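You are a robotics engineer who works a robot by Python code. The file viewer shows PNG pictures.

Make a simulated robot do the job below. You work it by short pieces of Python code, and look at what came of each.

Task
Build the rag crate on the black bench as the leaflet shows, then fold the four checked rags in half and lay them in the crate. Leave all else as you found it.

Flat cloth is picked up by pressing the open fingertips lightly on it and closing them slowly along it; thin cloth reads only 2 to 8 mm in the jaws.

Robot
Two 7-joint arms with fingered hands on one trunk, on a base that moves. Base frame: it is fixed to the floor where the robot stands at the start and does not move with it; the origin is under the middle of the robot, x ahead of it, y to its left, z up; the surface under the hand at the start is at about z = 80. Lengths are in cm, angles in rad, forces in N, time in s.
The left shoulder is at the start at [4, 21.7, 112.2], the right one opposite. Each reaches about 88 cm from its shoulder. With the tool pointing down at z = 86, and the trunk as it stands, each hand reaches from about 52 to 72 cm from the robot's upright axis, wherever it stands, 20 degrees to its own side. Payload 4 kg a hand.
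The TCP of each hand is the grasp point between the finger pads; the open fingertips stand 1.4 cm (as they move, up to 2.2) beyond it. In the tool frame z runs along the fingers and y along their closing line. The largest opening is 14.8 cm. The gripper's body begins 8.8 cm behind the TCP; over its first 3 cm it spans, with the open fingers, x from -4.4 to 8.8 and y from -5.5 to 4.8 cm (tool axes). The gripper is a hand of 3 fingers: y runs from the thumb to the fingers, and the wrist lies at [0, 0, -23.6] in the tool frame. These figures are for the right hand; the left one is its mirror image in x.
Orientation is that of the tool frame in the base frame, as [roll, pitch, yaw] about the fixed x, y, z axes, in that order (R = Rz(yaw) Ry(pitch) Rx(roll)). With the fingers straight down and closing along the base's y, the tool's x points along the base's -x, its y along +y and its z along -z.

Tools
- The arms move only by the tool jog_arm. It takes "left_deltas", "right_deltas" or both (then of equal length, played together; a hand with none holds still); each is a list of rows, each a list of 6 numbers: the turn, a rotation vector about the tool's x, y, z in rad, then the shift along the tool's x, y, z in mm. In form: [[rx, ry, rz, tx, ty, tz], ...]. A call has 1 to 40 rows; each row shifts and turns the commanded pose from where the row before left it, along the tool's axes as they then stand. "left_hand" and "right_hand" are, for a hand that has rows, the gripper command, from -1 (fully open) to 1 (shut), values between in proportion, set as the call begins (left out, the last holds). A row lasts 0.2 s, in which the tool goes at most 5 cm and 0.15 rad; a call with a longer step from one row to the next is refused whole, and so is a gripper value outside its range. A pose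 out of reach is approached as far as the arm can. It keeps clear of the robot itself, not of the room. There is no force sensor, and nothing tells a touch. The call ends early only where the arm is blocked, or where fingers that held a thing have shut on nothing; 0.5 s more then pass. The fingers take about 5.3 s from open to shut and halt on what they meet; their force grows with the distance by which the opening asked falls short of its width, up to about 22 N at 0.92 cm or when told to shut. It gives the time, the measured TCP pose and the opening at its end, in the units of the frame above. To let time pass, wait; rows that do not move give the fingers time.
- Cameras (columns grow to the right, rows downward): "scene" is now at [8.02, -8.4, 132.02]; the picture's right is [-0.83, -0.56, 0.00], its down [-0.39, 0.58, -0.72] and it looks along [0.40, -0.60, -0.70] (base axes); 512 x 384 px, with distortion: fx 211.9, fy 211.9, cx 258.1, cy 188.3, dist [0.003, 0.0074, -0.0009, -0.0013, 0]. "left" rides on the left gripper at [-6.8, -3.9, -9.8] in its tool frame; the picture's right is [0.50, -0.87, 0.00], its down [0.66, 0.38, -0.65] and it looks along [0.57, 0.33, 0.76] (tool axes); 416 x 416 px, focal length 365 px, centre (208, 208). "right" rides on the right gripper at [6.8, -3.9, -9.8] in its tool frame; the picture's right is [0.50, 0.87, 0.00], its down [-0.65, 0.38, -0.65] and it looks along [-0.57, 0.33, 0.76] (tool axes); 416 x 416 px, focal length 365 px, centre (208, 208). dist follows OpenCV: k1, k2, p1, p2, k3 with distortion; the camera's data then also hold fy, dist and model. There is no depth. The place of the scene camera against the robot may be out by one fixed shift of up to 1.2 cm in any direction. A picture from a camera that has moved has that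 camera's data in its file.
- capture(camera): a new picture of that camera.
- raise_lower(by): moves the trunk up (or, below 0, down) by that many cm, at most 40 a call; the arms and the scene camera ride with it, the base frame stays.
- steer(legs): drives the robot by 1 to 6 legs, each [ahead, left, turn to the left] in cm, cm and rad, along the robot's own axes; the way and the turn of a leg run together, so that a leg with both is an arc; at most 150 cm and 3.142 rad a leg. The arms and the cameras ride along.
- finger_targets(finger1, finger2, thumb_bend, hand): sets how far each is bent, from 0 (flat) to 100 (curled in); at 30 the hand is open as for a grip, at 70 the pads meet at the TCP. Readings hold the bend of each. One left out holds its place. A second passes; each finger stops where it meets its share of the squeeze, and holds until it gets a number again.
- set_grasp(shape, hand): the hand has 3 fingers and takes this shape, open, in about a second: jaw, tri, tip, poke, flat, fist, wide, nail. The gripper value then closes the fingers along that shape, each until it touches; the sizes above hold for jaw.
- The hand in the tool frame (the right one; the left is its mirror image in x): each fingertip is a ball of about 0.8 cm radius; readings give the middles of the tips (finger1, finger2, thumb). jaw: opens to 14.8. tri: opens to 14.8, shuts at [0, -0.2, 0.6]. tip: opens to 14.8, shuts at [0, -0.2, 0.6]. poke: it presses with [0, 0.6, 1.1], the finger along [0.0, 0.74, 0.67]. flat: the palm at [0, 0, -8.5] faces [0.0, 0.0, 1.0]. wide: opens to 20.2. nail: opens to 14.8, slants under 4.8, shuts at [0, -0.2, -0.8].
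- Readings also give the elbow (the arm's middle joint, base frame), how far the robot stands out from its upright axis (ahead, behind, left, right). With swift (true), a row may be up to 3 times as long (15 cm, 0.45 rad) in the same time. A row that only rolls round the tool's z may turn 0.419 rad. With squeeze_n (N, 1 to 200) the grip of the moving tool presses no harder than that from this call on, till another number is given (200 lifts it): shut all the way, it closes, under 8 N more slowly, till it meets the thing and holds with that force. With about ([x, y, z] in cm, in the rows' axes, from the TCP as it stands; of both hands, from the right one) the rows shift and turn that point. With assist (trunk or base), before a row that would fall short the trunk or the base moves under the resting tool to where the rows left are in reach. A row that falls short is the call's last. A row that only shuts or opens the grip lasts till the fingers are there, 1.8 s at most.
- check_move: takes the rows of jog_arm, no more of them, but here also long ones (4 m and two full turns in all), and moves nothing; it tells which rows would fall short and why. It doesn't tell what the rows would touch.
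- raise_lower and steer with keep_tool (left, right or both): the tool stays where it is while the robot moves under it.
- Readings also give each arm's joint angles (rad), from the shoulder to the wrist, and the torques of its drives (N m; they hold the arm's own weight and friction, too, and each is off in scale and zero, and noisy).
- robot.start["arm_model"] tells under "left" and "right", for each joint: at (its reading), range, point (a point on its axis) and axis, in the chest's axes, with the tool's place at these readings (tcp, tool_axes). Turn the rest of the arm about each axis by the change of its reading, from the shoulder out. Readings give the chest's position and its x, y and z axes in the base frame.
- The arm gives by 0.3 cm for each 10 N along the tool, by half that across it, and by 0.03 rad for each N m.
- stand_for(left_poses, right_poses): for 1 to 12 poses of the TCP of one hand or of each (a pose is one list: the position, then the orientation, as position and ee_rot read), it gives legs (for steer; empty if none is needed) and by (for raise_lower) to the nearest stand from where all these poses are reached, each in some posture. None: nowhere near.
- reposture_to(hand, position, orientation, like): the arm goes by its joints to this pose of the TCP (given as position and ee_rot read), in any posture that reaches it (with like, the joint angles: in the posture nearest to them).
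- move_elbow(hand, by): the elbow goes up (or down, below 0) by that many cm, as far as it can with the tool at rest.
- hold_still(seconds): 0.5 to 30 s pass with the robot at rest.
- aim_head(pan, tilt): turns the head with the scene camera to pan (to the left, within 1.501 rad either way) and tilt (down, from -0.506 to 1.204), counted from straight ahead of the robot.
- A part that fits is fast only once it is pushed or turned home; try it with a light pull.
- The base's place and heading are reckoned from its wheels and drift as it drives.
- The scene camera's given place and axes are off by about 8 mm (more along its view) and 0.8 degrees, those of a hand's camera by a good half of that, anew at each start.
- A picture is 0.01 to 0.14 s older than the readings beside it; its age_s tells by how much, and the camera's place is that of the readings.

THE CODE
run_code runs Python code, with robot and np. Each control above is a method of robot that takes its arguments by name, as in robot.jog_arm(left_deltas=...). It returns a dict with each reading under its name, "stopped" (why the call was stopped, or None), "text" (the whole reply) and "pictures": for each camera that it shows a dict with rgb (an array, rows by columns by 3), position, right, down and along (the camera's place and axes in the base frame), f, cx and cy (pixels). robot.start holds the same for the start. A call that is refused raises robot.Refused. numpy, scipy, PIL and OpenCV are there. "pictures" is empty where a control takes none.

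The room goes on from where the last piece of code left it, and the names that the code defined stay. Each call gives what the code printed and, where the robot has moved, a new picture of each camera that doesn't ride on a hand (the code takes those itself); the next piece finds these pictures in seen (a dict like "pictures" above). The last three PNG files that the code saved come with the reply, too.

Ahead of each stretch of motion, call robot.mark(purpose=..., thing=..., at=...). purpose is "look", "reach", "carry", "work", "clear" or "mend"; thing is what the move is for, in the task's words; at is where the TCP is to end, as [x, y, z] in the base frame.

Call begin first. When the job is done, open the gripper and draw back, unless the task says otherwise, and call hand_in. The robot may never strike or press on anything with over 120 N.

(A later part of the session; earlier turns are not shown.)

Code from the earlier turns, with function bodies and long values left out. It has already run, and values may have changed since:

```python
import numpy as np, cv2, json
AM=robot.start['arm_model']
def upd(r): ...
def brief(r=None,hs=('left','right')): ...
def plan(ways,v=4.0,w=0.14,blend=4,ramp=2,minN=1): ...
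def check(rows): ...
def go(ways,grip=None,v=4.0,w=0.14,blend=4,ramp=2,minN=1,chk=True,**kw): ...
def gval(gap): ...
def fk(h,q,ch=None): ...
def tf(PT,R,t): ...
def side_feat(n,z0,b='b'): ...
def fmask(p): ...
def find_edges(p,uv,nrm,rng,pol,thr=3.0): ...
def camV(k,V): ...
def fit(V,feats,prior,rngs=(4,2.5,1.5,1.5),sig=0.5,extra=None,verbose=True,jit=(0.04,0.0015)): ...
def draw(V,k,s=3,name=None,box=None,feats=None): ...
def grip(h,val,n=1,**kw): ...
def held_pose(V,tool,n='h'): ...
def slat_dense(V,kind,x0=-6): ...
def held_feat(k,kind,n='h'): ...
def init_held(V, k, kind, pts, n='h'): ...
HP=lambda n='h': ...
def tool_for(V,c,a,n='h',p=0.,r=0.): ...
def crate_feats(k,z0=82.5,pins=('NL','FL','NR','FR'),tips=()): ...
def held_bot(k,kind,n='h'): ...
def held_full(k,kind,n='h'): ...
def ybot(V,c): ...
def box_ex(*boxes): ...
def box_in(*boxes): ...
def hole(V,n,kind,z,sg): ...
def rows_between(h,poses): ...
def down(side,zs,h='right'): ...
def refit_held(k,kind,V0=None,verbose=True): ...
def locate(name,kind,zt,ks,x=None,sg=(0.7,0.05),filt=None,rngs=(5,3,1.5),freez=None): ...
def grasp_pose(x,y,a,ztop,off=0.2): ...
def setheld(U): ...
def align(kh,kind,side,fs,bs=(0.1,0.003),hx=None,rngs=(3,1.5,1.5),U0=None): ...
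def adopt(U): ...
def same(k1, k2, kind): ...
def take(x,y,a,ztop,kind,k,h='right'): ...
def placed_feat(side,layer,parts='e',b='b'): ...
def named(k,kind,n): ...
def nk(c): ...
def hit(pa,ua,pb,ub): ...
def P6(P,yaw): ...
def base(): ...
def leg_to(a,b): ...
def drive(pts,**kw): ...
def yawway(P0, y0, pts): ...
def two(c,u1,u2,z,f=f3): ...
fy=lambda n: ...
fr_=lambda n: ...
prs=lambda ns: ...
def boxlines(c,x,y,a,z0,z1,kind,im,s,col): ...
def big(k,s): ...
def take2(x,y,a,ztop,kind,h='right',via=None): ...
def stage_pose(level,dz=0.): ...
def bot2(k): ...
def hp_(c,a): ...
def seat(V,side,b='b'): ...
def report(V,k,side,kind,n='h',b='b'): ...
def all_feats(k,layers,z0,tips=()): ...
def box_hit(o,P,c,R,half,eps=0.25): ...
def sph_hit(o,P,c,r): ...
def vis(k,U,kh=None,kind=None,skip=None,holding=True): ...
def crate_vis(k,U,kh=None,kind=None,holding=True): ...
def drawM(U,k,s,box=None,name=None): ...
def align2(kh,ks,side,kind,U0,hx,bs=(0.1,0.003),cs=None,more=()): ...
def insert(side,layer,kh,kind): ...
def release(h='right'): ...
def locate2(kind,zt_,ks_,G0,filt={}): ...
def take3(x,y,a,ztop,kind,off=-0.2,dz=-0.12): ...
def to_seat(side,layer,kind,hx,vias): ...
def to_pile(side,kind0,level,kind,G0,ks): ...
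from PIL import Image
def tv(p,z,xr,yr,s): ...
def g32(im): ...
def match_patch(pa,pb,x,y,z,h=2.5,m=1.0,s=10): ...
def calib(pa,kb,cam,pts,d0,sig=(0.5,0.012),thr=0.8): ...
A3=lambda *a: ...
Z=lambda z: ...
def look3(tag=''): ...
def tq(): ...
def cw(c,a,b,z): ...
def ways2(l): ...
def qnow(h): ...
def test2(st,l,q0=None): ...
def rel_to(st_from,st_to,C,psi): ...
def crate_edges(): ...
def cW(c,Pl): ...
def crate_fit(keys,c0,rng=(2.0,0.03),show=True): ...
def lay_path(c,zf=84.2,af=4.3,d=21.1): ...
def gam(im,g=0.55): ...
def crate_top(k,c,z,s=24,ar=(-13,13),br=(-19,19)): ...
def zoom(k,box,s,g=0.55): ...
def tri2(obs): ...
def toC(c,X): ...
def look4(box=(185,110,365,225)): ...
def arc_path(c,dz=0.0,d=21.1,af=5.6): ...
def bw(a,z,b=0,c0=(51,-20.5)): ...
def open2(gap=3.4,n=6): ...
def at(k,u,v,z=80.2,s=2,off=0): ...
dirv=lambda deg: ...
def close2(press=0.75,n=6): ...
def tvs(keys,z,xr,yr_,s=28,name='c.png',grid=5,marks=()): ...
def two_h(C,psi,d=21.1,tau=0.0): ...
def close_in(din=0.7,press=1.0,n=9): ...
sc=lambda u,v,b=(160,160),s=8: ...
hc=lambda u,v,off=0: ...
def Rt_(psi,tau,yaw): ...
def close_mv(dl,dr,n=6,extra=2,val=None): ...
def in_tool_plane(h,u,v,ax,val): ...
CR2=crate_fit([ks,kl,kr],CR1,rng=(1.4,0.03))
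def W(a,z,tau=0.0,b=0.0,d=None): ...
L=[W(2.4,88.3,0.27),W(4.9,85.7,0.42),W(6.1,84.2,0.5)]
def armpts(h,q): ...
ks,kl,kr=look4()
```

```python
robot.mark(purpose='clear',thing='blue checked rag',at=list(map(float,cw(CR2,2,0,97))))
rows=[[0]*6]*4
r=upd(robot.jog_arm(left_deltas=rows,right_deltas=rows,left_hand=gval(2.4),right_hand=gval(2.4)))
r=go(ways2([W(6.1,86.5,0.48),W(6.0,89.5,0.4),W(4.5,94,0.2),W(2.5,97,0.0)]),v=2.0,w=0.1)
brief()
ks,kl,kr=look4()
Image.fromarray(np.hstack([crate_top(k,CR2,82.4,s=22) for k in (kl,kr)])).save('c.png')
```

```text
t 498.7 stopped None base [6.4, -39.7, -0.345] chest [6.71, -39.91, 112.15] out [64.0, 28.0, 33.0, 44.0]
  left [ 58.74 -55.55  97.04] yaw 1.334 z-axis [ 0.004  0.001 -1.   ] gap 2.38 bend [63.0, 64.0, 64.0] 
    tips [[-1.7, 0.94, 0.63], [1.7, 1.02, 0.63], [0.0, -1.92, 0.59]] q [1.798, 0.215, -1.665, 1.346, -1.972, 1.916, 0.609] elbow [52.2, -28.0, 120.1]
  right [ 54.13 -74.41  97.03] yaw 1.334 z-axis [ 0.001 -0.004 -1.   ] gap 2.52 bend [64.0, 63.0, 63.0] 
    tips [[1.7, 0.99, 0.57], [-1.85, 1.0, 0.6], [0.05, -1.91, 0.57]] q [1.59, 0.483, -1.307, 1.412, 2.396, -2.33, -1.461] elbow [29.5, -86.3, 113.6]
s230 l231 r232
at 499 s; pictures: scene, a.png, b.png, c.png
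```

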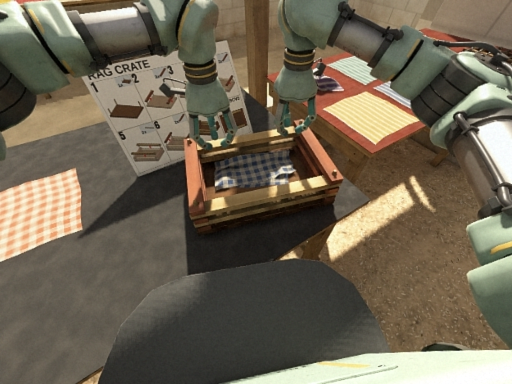

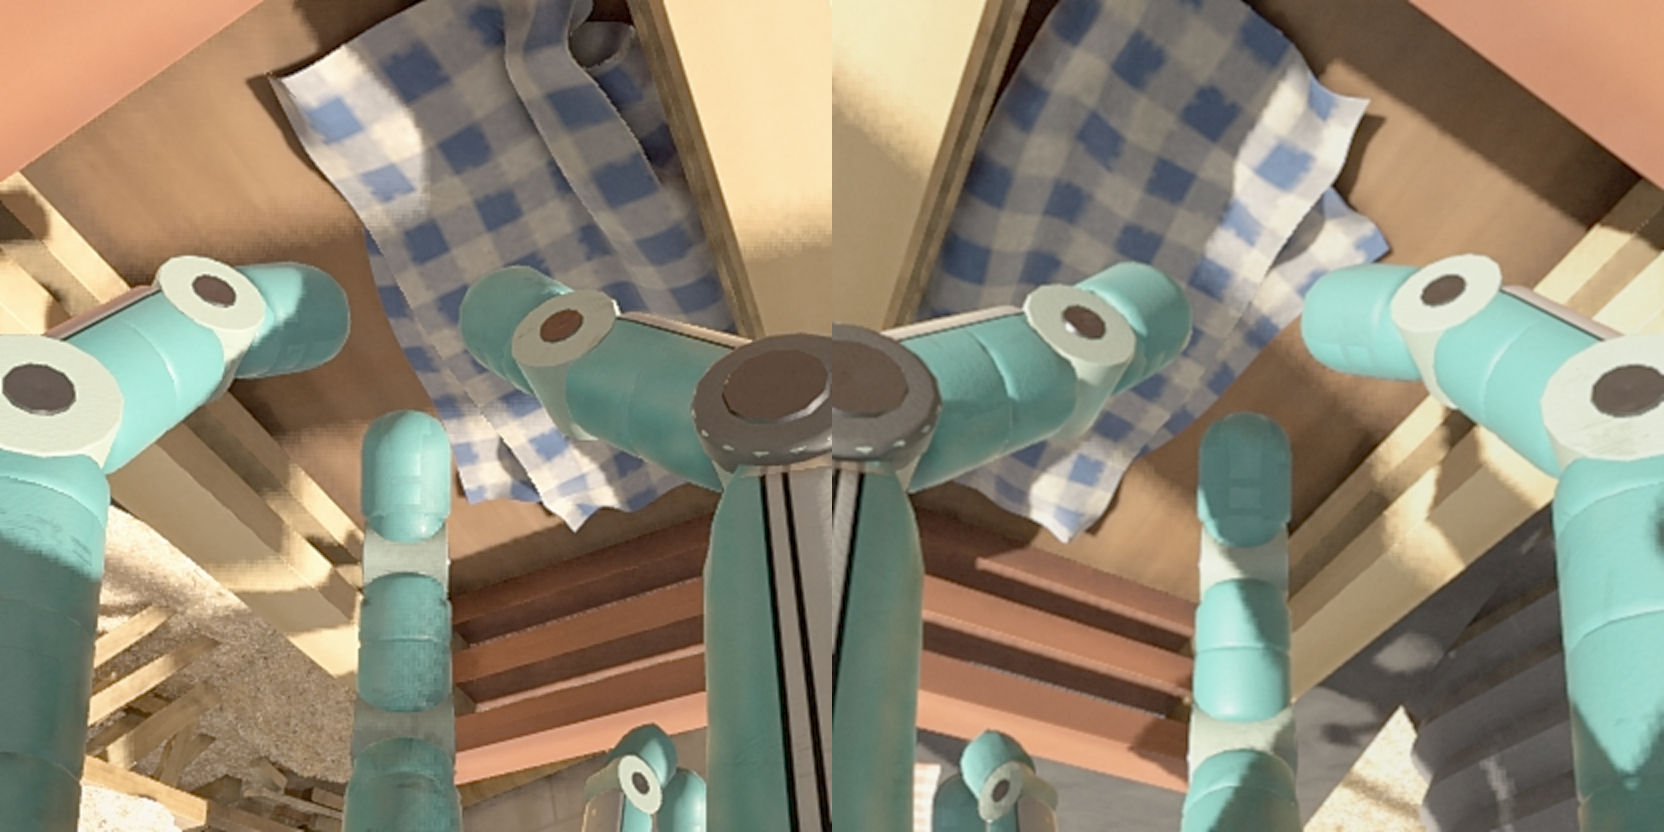

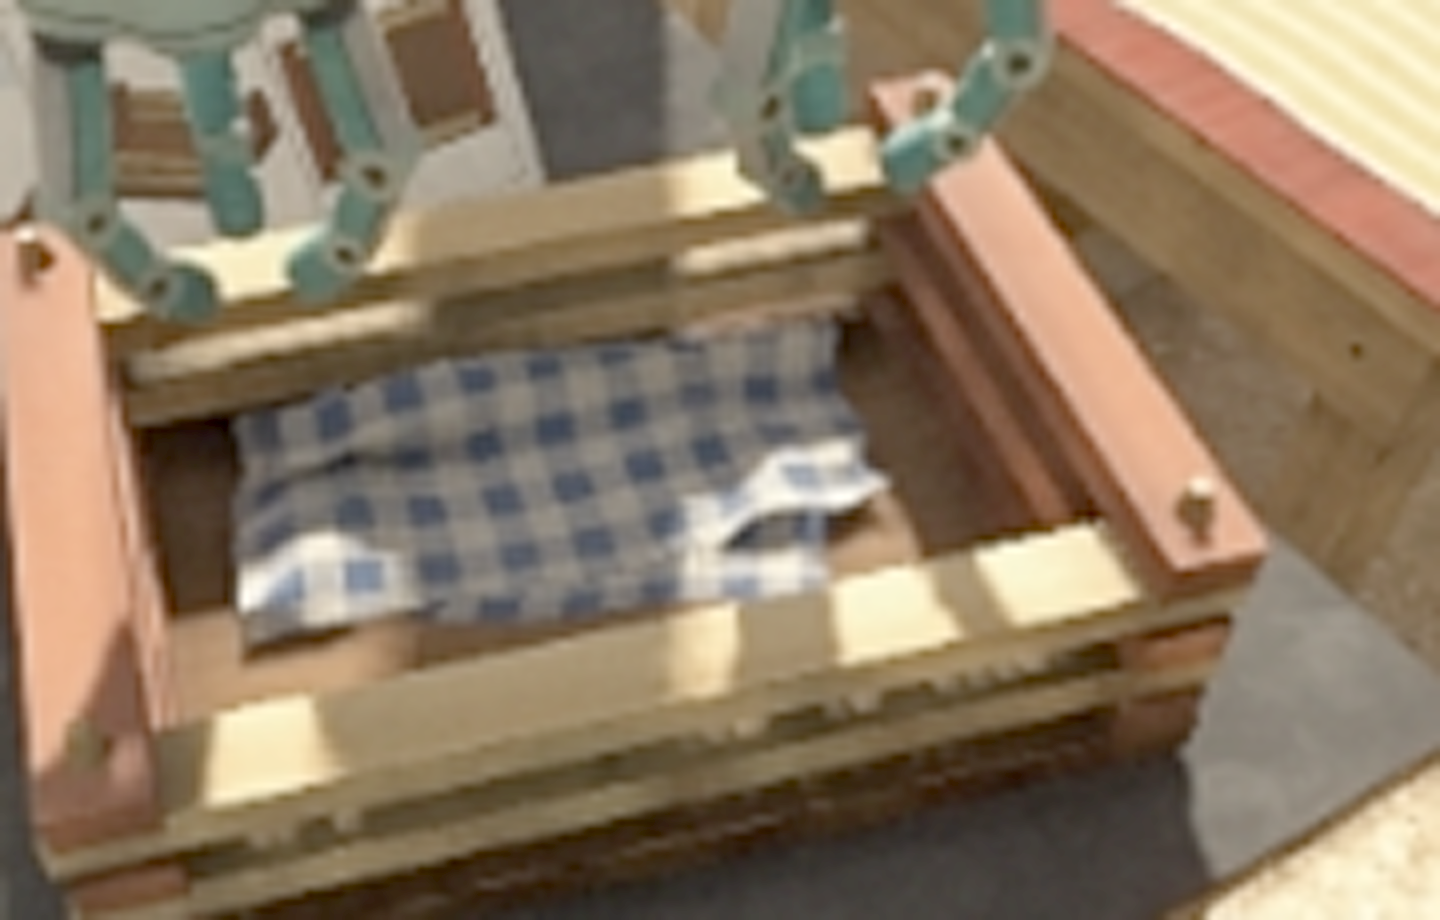

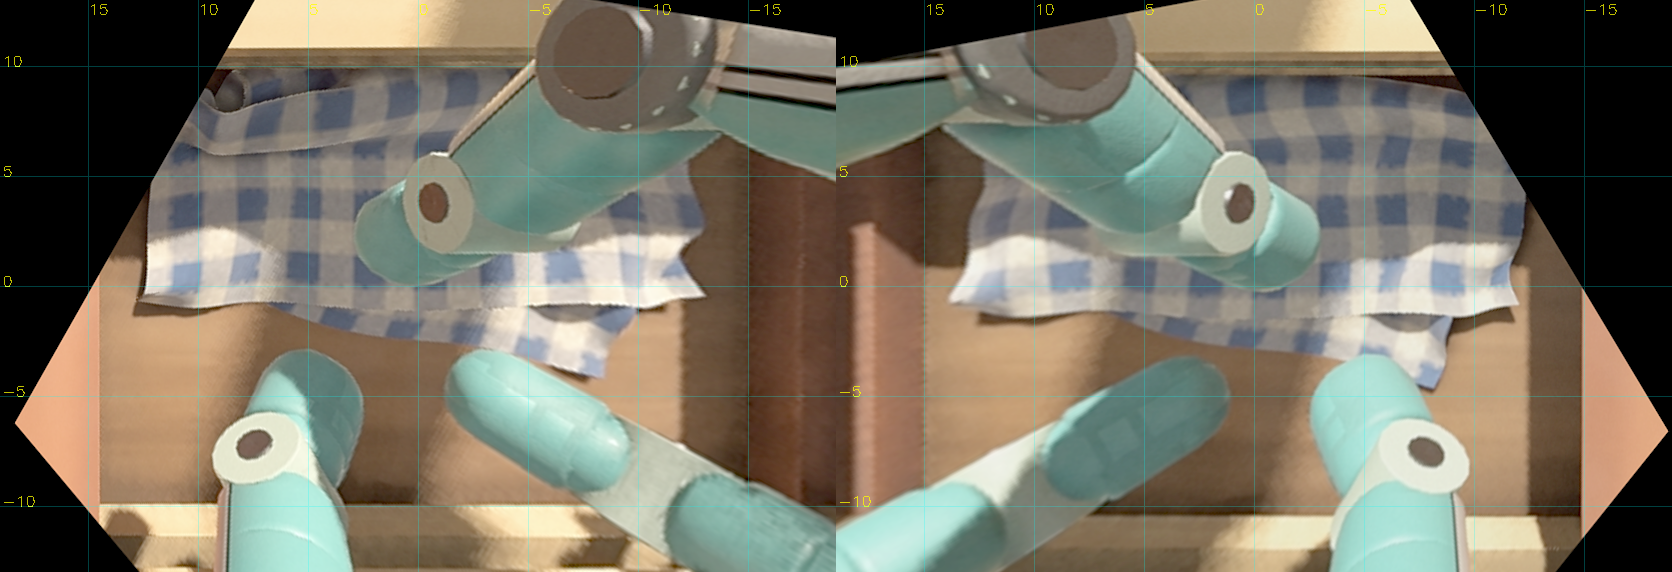

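```python
def T2(ul,vl,ur,vr,kl_=None,kr_=None):
    return tri2([(kl_ or kl,ul,vl),(kr_ or kr,ur,vr)])
Image.fromarray(crate_top(ks,CR2,82.4,s=30)).save('c.png')
Image.fromarray(np.hstack([zoom(kl,(100,0,340,140),4,0.7),zoom(kr,(100,0,340,140),4,0.7)])).save('a.png')
```

```text
at 499 s; pictures: c.png, a.png
```

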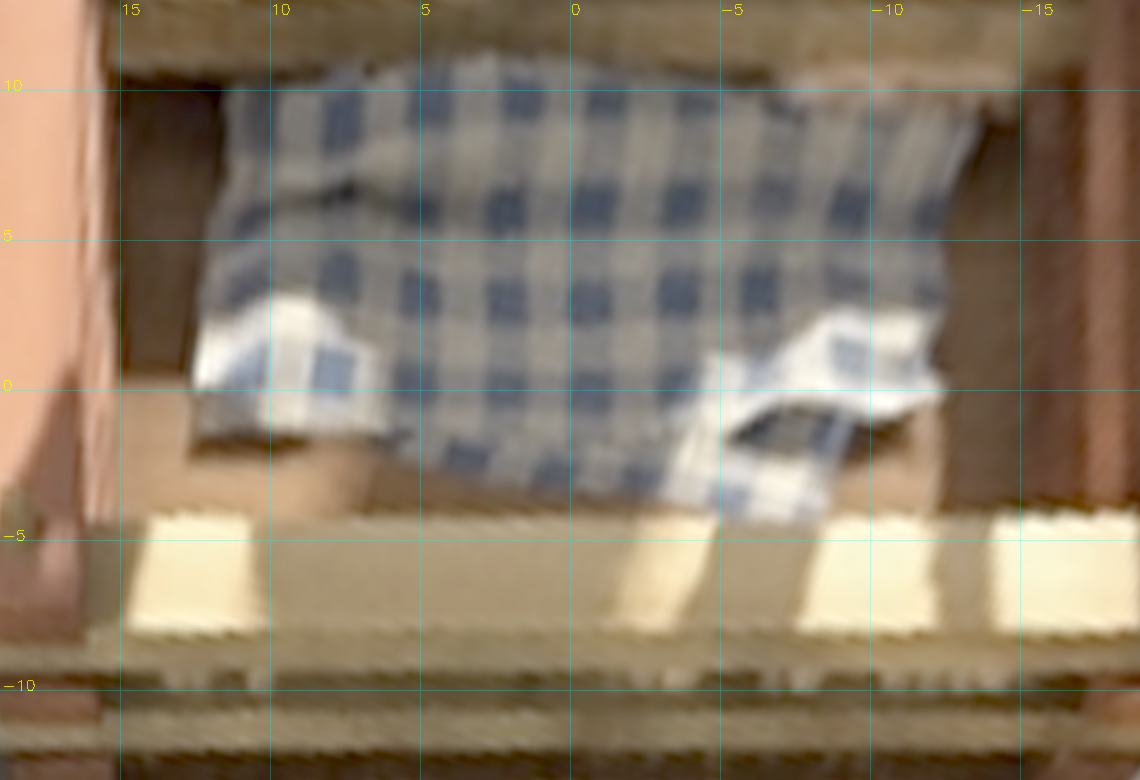

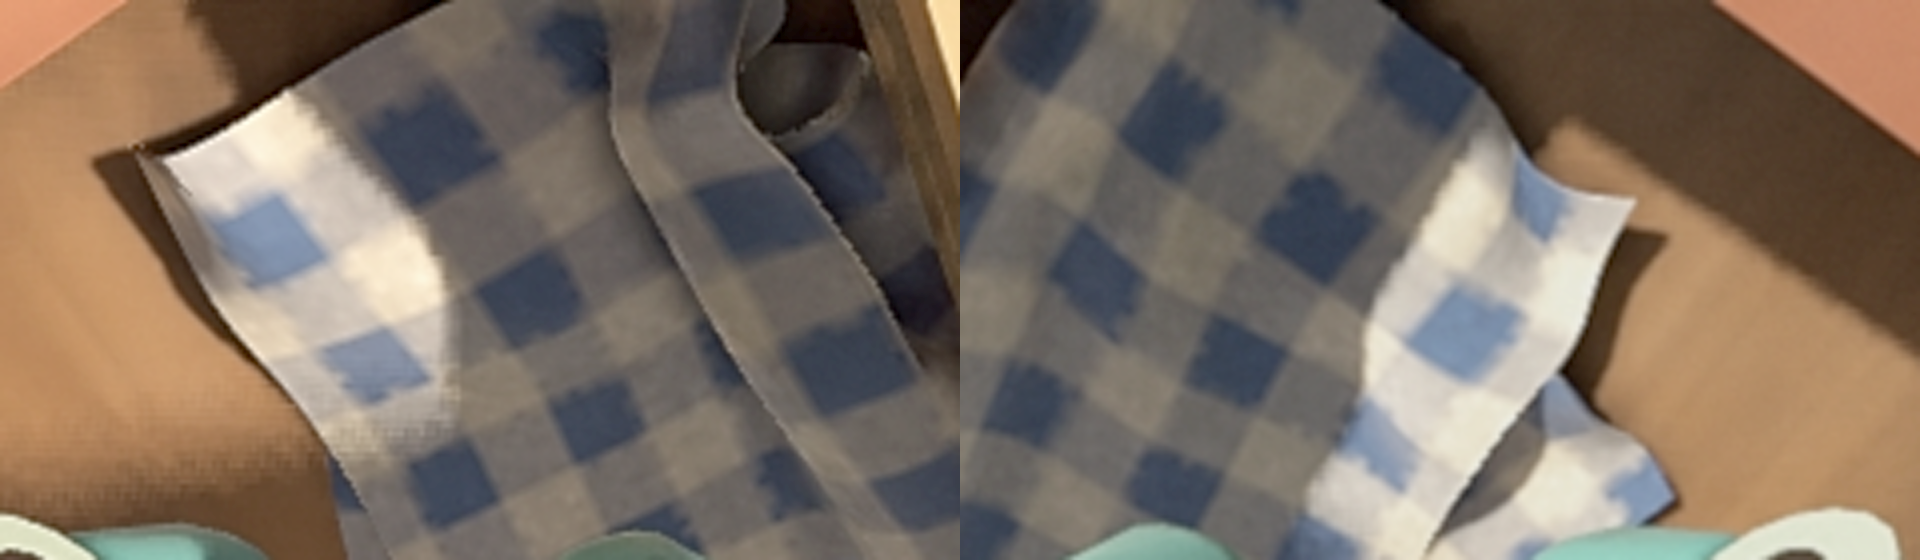

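```python
for nm,o in [('TL',[(kl,141.0,38.5),(kr,*hc(1070,541,832))]),('TR',[(kr,268.6,49.1),(kl,*hc(575,532))]),('BR',[(kr,278.9,124.1),(kl,*hc(470,502))]),
   ('edge b-5',[(kr,*hc(1268,278,832)),(kl,*hc(503,440))])]:
    X,e=tri2(o); print(nm,toC(CR2,X).round(2),round(e,2))
c=crate_fit([ks,kl,kr],CR2,show=False); print(c)
```

```text
TL [-0.33 12.58 83.15] 0.27
TR [ -0.39 -12.2   83.15] 0.19
BR [-4.33 -8.25 82.53] 0.28
edge b-5 [-1.06 -5.01 82.75] 0.28
[(np.float64(225.5), array([ 53.91 , -64.492,  -0.238])), (np.float64(225.5), array([ 53.91 , -64.494,  -0.238])), (np.float64(224.8), array([ 53.861, -64.483,  -0.241])), (np.float64(223.1), array([ 54.036, -64.506,  -0.234]))] shift [-0.077 -0.074 -0.   ]
[ 53.91  -64.492  -0.238]
at 499 s; pictures: none, as the robot has not moved
```

```python
YL,YR=np.radians(120),np.radians(60)
q=test2(base(),[W(1.3,90,0,0.15,21.3),W(1.3,83.4,0,0.15,21.3),W(-2,96,0,0,19),W(-6.5,109,0,0,19),W(6,94.5,0,0,19),W(-4.5,83.5,0,0,19)])
print(np.array(AM['left']['range']).round(2).tolist(),np.array(AM['right']['range']).round(2).tolist())
rows=plan(ways2([W(1.3,90,0,0.15,21.3),W(1.3,83.4,0,0.15,21.3),W(-2,96,0,0,19),W(-6.5,109,0,0,19),W(6,94.5,0,0,19),W(-4.5,83.5,0,0,19)]),4,0.14,2,2,1); print(len(rows['left_deltas']),check(rows)[1])
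```

```text
left [ 57.8 -54.2  90. ] [ 1.62  0.27 -1.62  1.45 -2.11  1.88  1.21] 0.0
left [ 57.8 -54.2  83.4] [ 1.5   0.26 -1.64  1.44 -2.18  1.78  1.26] 0.0
left [ 54.3 -54.7  96. ] [ 1.73  0.26 -1.57  1.55 -2.07  1.97  1.27] 0.0
left [ 49.9 -53.7 109. ] [ 1.97  0.25 -1.5   1.55 -1.94  2.17  1.23] 0.0
left [ 62.1 -56.6  94.5] [ 1.71  0.16 -1.64  1.15 -2.05  1.93  0.98] 0.0
left [ 51.9 -54.1  83.5] [ 1.48  0.28 -1.61  1.67 -2.24  1.83  1.45] 0.0
right [ 52.8 -74.9  90. ] [ 1.48  0.53 -1.37  1.49  2.21 -2.12 -1.06] 0.0
right [ 52.8 -74.9  83.4] [ 1.34  0.53 -1.35  1.47  2.04 -2.03 -1.13] 0.0
right [ 49.8 -73.2  96. ] [ 1.64  0.58 -1.45  1.63  2.39 -2.14 -0.93] 0.0
right [ 45.4 -72.1 109. ] [ 1.99  0.6  -1.55  1.65  2.76 -2.25 -0.82] 0.0
right [ 57.6 -75.1  94.5] [ 1.63  0.41 -1.48  1.2   2.3  -2.09 -1.22] 0.0
right [ 47.4 -72.6  83.5] [ 1.41  0.63 -1.51  1.75  2.06 -1.9  -0.99] 0.0
[[-1.15, 2.97], [-0.4, 2.57], [-2.57, 2.57], [0.03, 2.51], [-2.86, 2.86], [-2.86, 2.86], [-3.0, 3.0]] [[-1.15, 2.97], [-0.4, 2.57], [-2.57, 2.57], [0.03, 2.51], [-2.86, 2.86], [-2.86, 2.86], [-3.0, 3.0]]
22 every row is in reach
left fingertips at the last pose, as now bent (base frame): [[50.4, -52.8, 82.9], [51.3, -56.0, 82.9], [53.7, -53.6, 82.9]]
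right fingertips at the last pose, as now bent (base frame): [[45.4, -73.1, 82.9], [47.9, -70.6, 82.9], [48.8, -74.0, 82.9]]
at 499 s; pictures: scene
```

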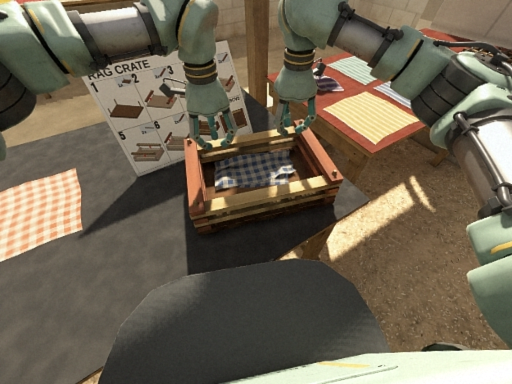

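```python
robot.mark(purpose='mend',thing='blue checked rag',at=list(map(float,cw(CR2,1.3,0,83.45))))
r=go(ways2([W(1.4,89.5,0,0.15,21.3),W(1.3,83.45,0,0.15,21.3)]),grip={'left':gval(3.4),'right':gval(3.4)},v=2.2,w=0.14,blend=2.5)
brief()
ks,kl,kr=look4()
```

```text
t 501.1 stopped None base [6.4, -39.7, -0.345] chest [6.57, -39.87, 112.3] out [62.0, 28.0, 35.0, 45.0]
  left [ 57.74 -54.22  83.71] yaw 1.857 z-axis [-0.001  0.002 -1.   ] gap 3.39 bend [61.0, 61.0, 61.0] 
    tips [[-2.13, 1.19, 0.57], [2.13, 1.17, 0.52], [-0.05, -2.45, 0.57]] q [1.525, 0.262, -1.656, 1.449, -2.154, 1.768, 1.272] elbow [53.3, -26.5, 110.5]
  right [ 52.74 -74.9   83.64] yaw 0.807 z-axis [-0.001  0.001 -1.   ] gap 3.46 bend [61.0, 61.0, 60.0] 
    tips [[2.13, 1.28, 0.61], [-2.12, 1.26, 0.56], [0.04, -2.46, 0.62]] q [1.337, 0.534, -1.333, 1.489, 2.047, -2.051, -1.11] elbow [27.6, -87.4, 105.4]
s233 l234 r235
at 501 s; pictures: scene, a.png, b.png
```

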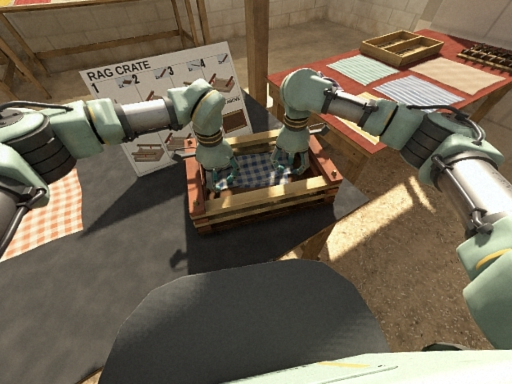

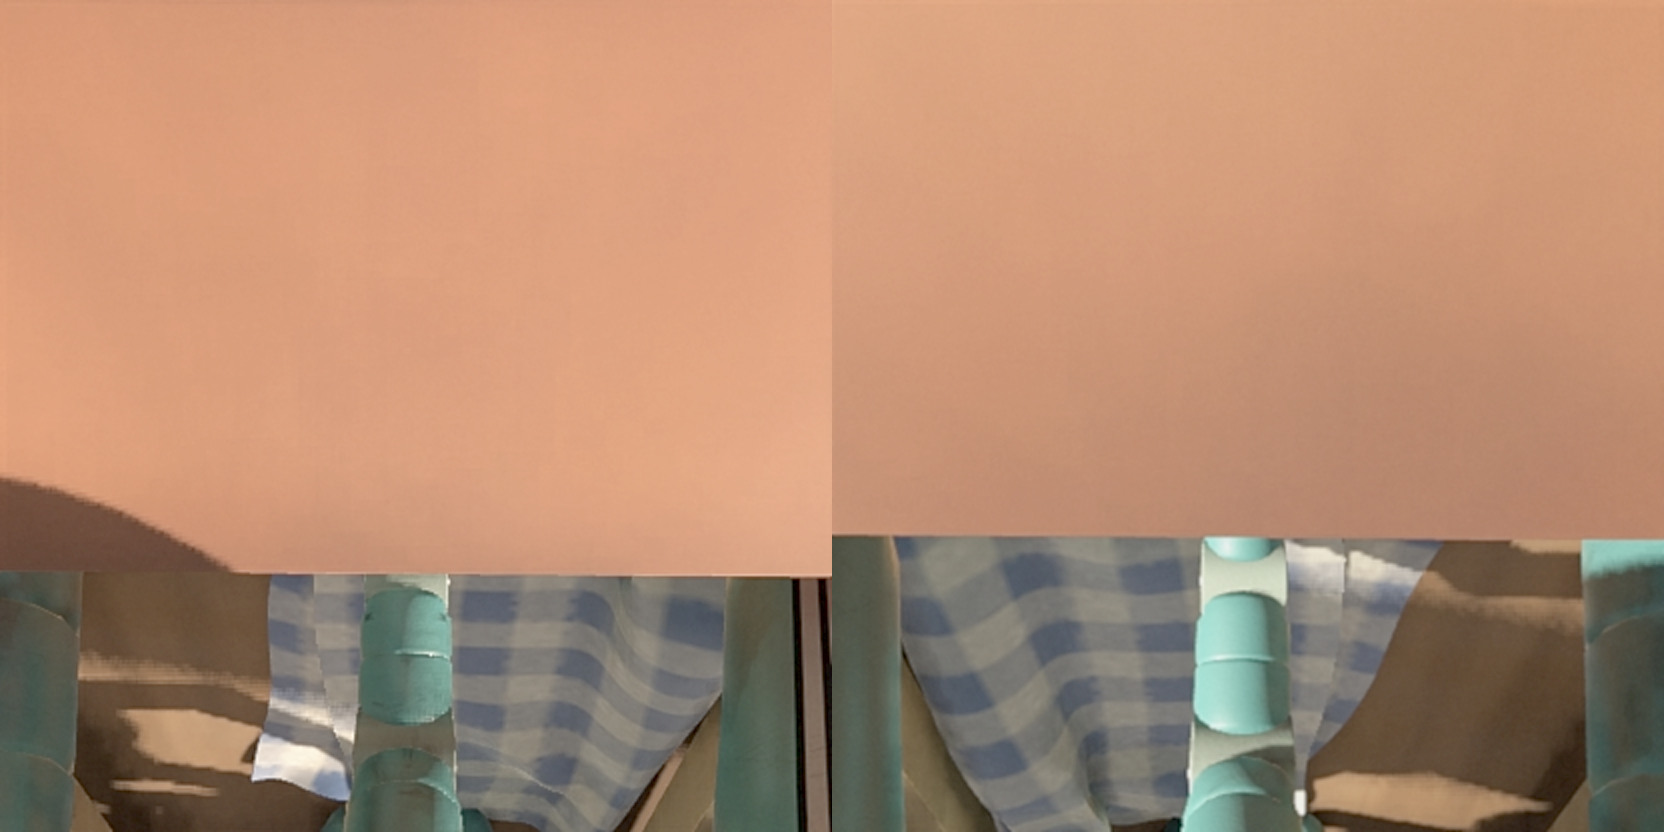

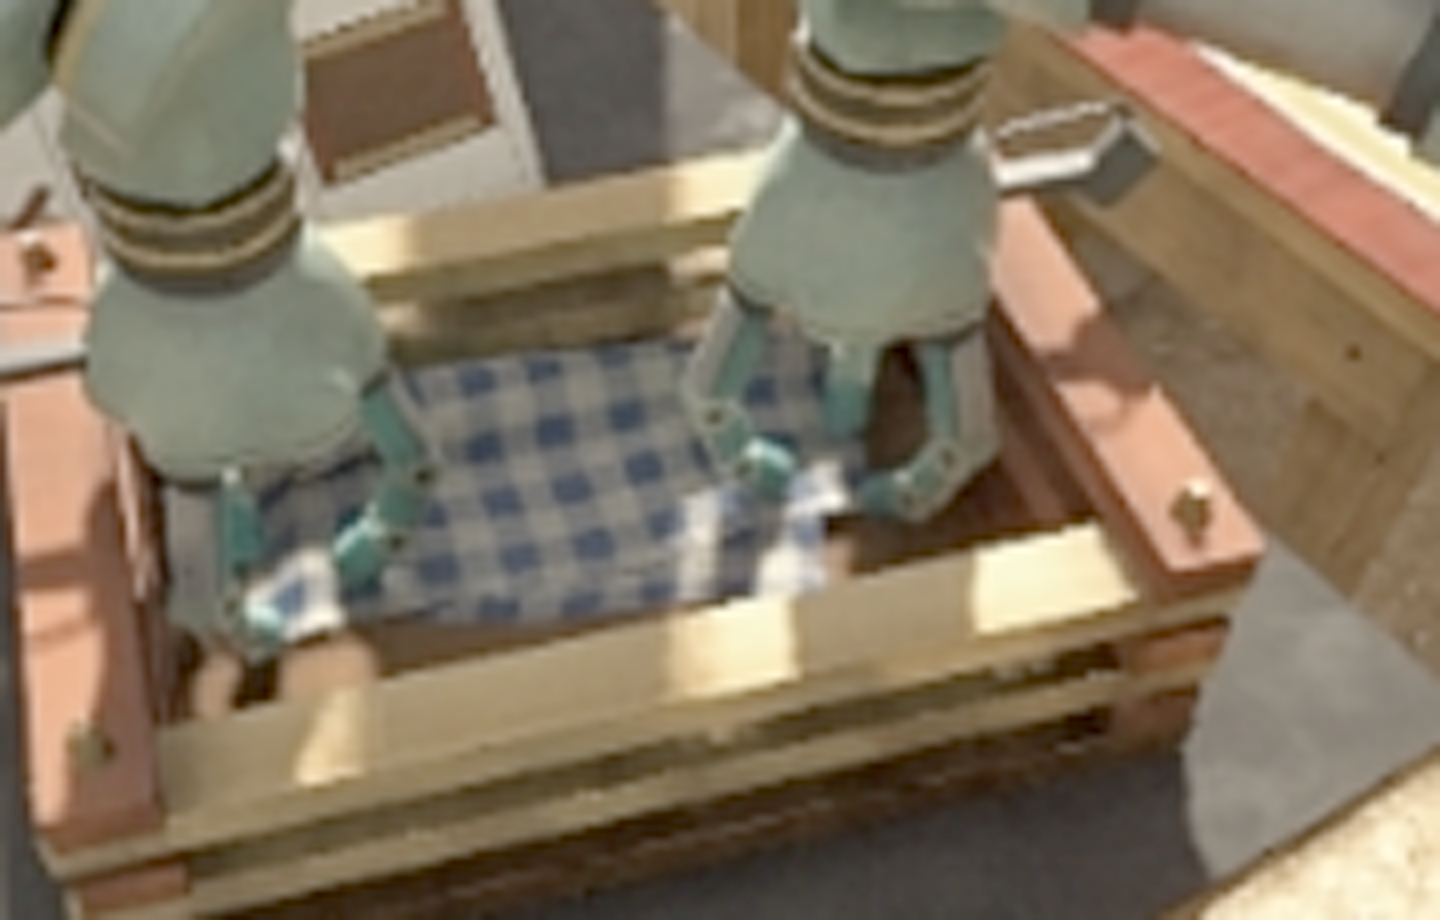

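```python
eb=cw(CR2,0,1,0)-cw(CR2,0,0,0); ea=cw(CR2,1,0,0)-cw(CR2,0,0,0)
r=close_mv(-1.1*eb,1.1*eb)
brief()
DSP=19.1
r=go(ways2([W(1.0,89.5,0,0.15)]),v=1.6)
brief()
ks,kl,kr=look4()
```

```text
t 503.1 stopped None base [6.4, -39.7, -0.343] chest [6.57, -39.82, 112.29] out [61.0, 28.0, 34.0, 44.0]
  left [ 57.59 -55.2   83.78] yaw 1.859 z-axis [ 0.001  0.003 -1.   ] gap 0.45 bend [69.0, 69.0, 69.0] 
    tips [[-0.88, 0.42, 0.55], [0.92, 0.68, 0.48], [-0.03, -1.0, 0.6]] q [1.527, 0.23, -1.658, 1.417, -2.152, 1.773, 1.271] elbow [53.1, -27.7, 110.59]
  right [ 53.06 -73.83  83.69] yaw 0.805 z-axis [-0.002 -0.001 -1.   ] gap 0.21 bend [68.0, 68.0, 70.0] 
    tips [[0.95, 0.53, 0.78], [-1.06, 0.44, 0.56], [0.0, -0.91, 0.57]] q [1.342, 0.513, -1.34, 1.487, 2.047, -2.049, -1.089] elbow [28.1, -86.8, 105.5]
t 505.0 stopped None base [6.4, -39.7, -0.343] chest [6.71, -39.92, 112.29] out [61.0, 28.0, 34.0, 45.0]
  left [ 57.21 -55.31  89.12] yaw 1.856 z-axis [-0.005 -0.002 -1.   ] gap 0.42 bend [69.0, 69.0, 69.0] 
    tips [[-0.78, 0.55, 0.64], [0.92, 0.68, 0.48], [0.01, -0.91, 0.58]] q [1.623, 0.241, -1.632, 1.45, -2.098, 1.847, 1.25] elbow [53.2, -27.3, 114.1]
  right [ 52.68 -73.87  89.2 ] yaw 0.814 z-axis [-0.004  0.001 -1.   ] gap 0.1 bend [68.0, 69.0, 70.0] 
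    tips [[0.9, 0.59, 0.64], [-0.92, 0.49, 0.63], [-0.03, -0.82, 0.65]] q [1.468, 0.532, -1.374, 1.524, 2.199, -2.117, -1.025] elbow [28.2, -87.5, 109.59]
s236 l237 r238
at 505 s; pictures: scene, a.png, b.png
```

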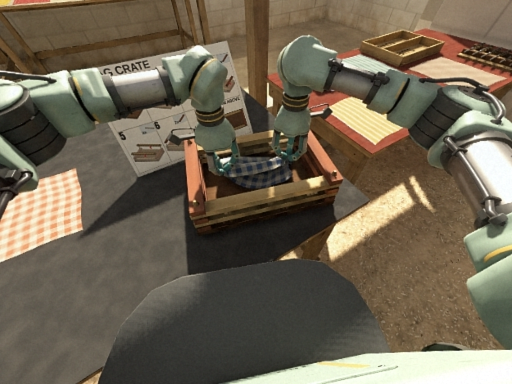

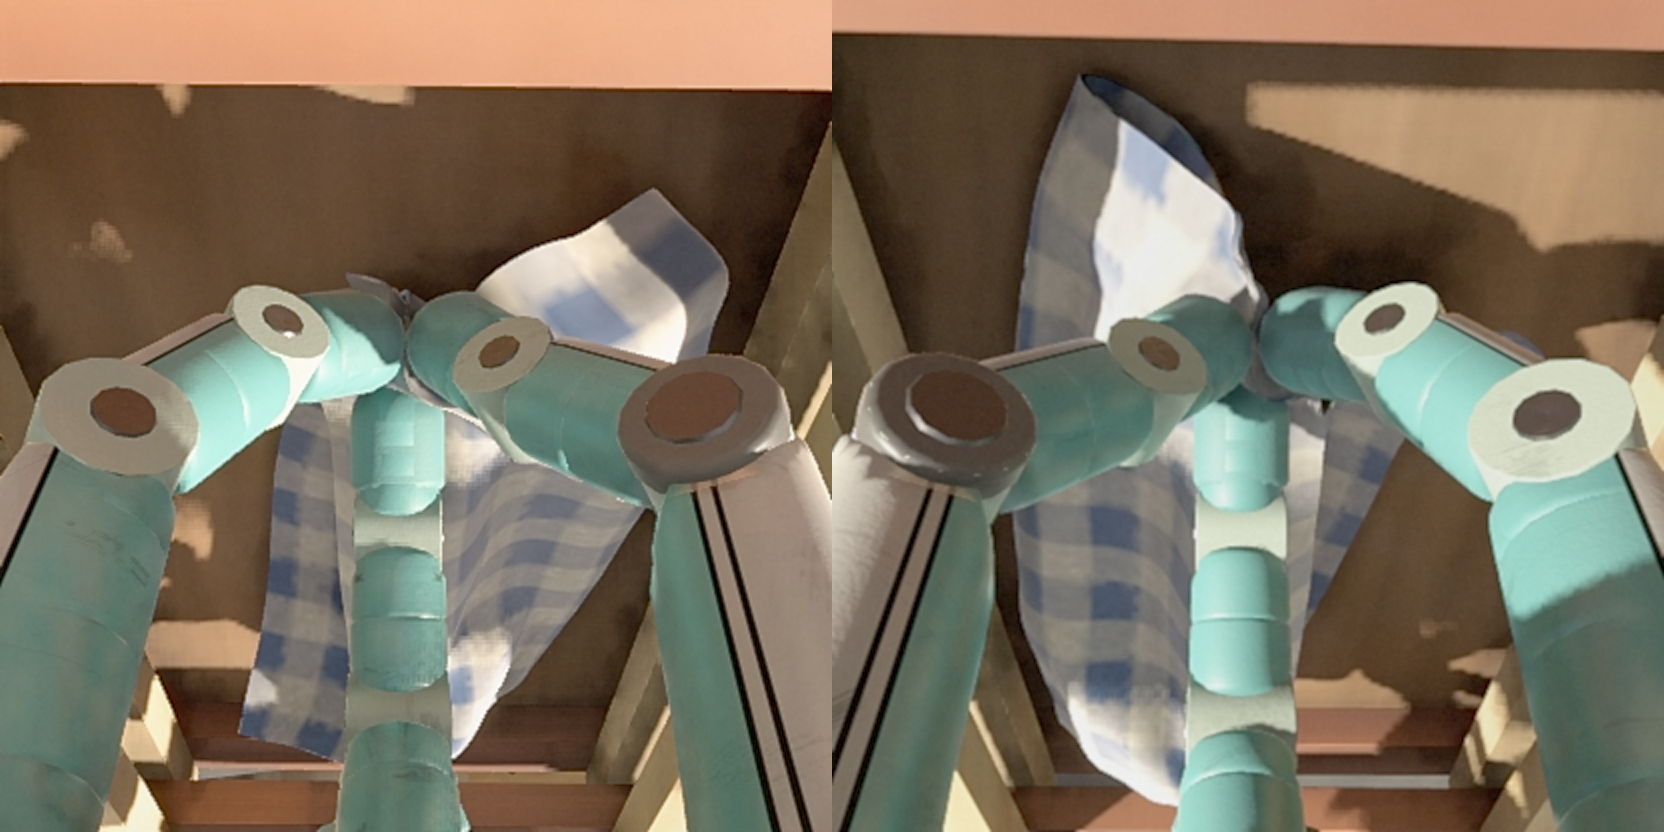

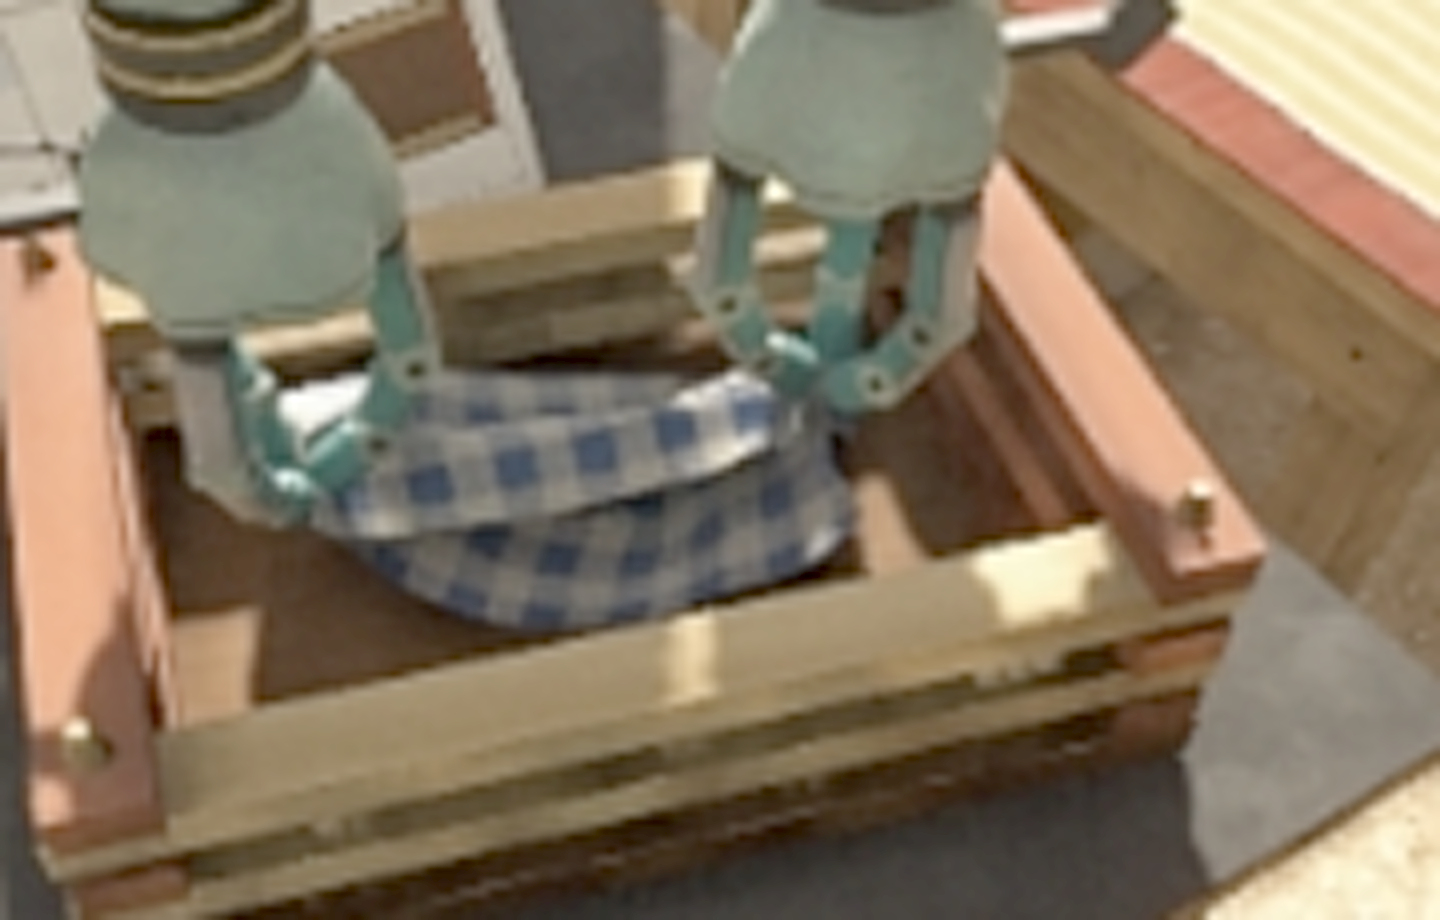

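```python
Image.fromarray(np.hstack([crate_top(k,CR2,82.4,s=22) for k in (kl,kr)])).save('c.png')
Image.fromarray(np.hstack([zoom(kl,(130,90,290,250),6,0.55),zoom(kr,(170,90,370,250),6,0.55)])).save('a.png')
Image.fromarray(zoom(ks,(205,145,305,200),15,0.6)).save('b.png')
for nm,k,u,v,off in [('BR from left',kl,240,735,0),('crease L',kl,655,190,0),('crease R',kr,1083,75,832),('BR right',kr,1520,335,832)]:
    print(nm,[toC(CR2,at(k,u,v,z,off=off)).round(1) for z in (82.1,83.5)])
```

```text
BR from left [array([ -7.2, -18.4,  82.1]), array([ -6.5, -15.3,  83.5])]
crease L [array([ 7.1, 10.3, 82.1]), array([ 6.6, 10.9, 83.5])]
crease R [array([  4.5, -12.5,  82.1]), array([  4.2, -12.9,  83.5])]
BR right [array([-6.9, -5.9, 82.1]), array([-6.3, -6.8, 83.5])]
at 505 s; pictures: c.png, b.png
```

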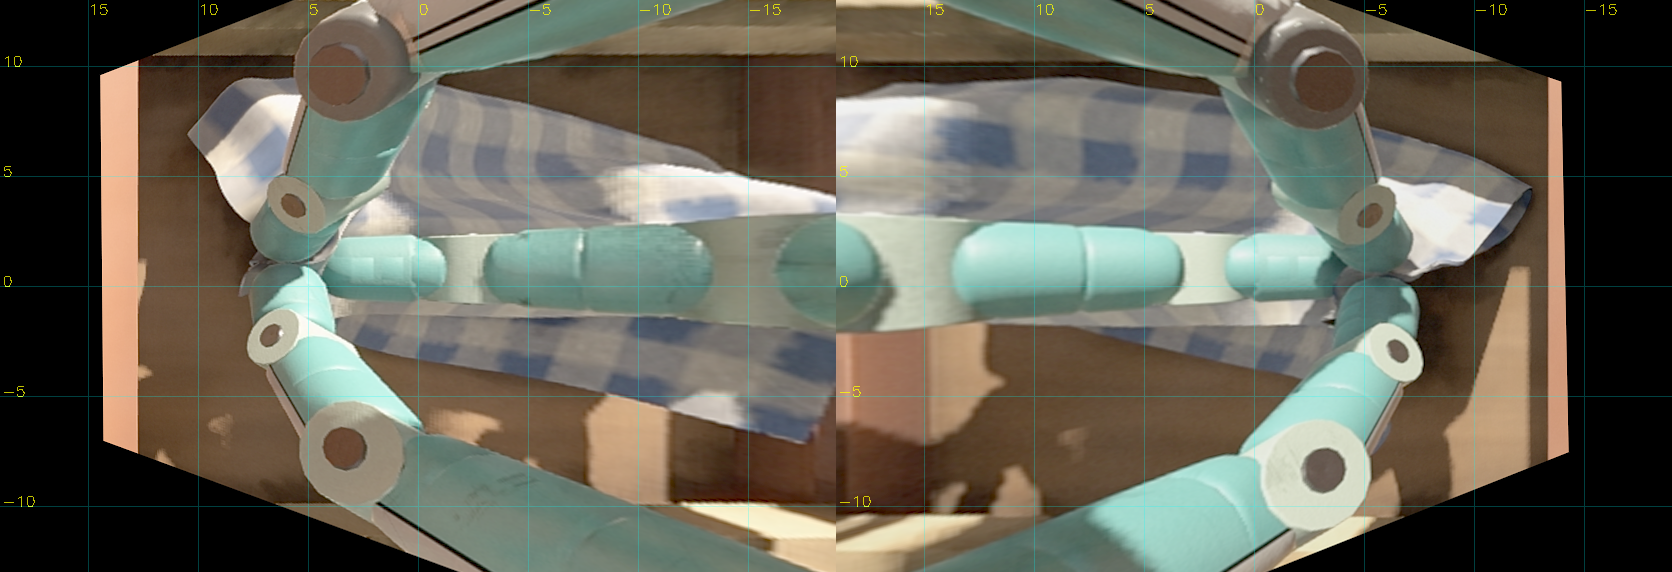

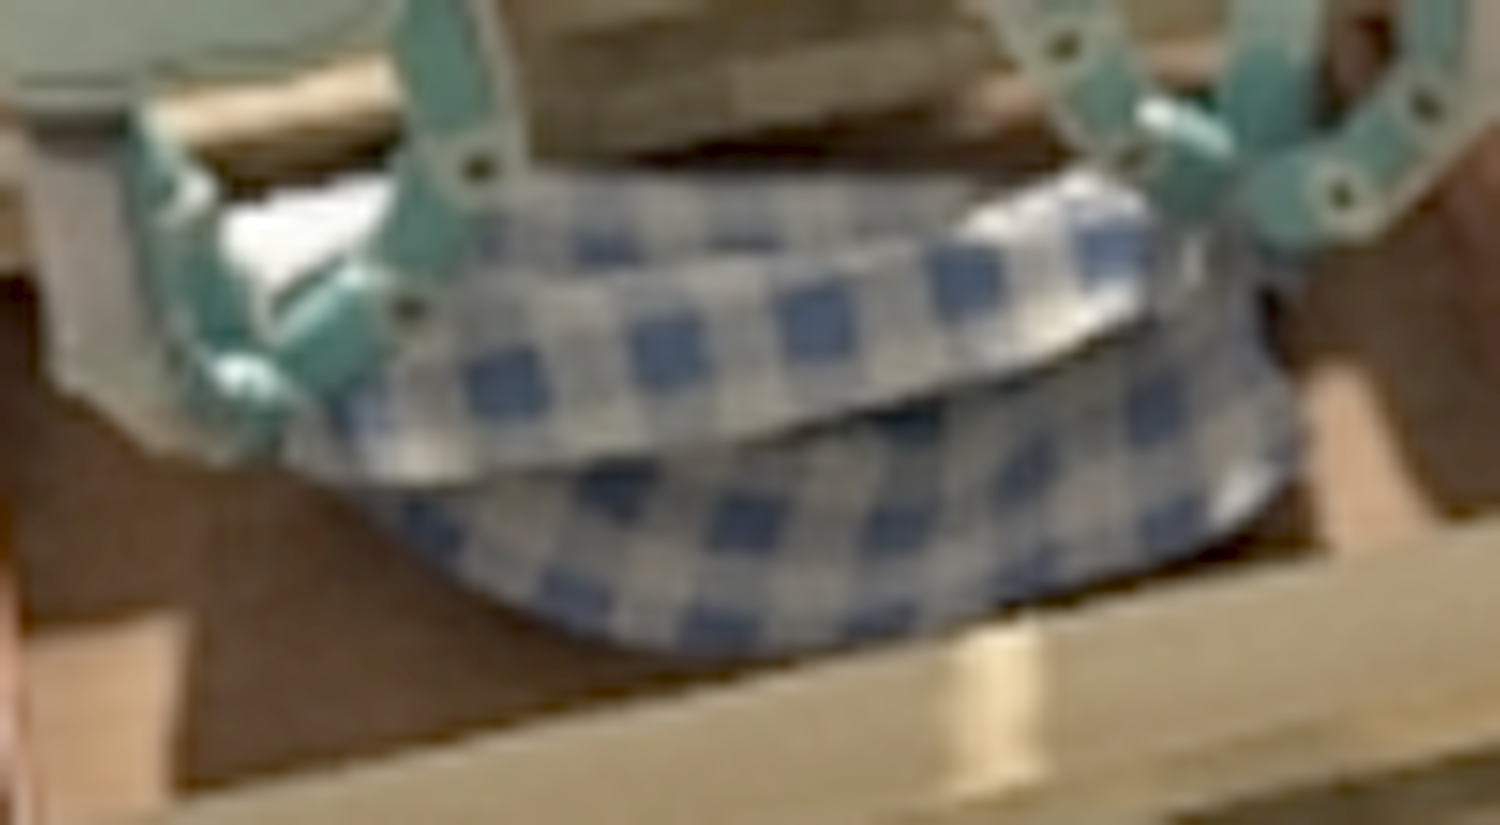

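```python
for nm,o in [('BR l+s',[(kl,*hc(240,735)),(ks,*sc(1245,525,(205,145),15))]),('BR l+r',[(kl,*hc(240,735)),(kr,*hc(1520,335,832))]),('BR r+s',[(kr,*hc(1520,335,832)),(ks,*sc(1245,525,(205,145),15))])]:
    X,e=tri2(o); print(nm,toC(CR2,X).round(2),round(e,2))
Image.fromarray(np.hstack([zoom(kl,(130,90,290,250),5,0.55),zoom(kr,(170,90,370,250),5,0.55)])).save('a.png')
Image.fromarray(np.hstack([zoom(kl,(90,256,290,416),5,0.55),zoom(kr,(130,256,290,416),5,0.55)])).save('c.png')
```

```text
BR l+s [-5.3  -7.73 86.33] 0.79
BR l+r [-4.94 -8.82 86.49] 0.06
BR r+s [-5.4  -7.76 85.15] 0.19
at 505 s; pictures: a.png, c.png
```

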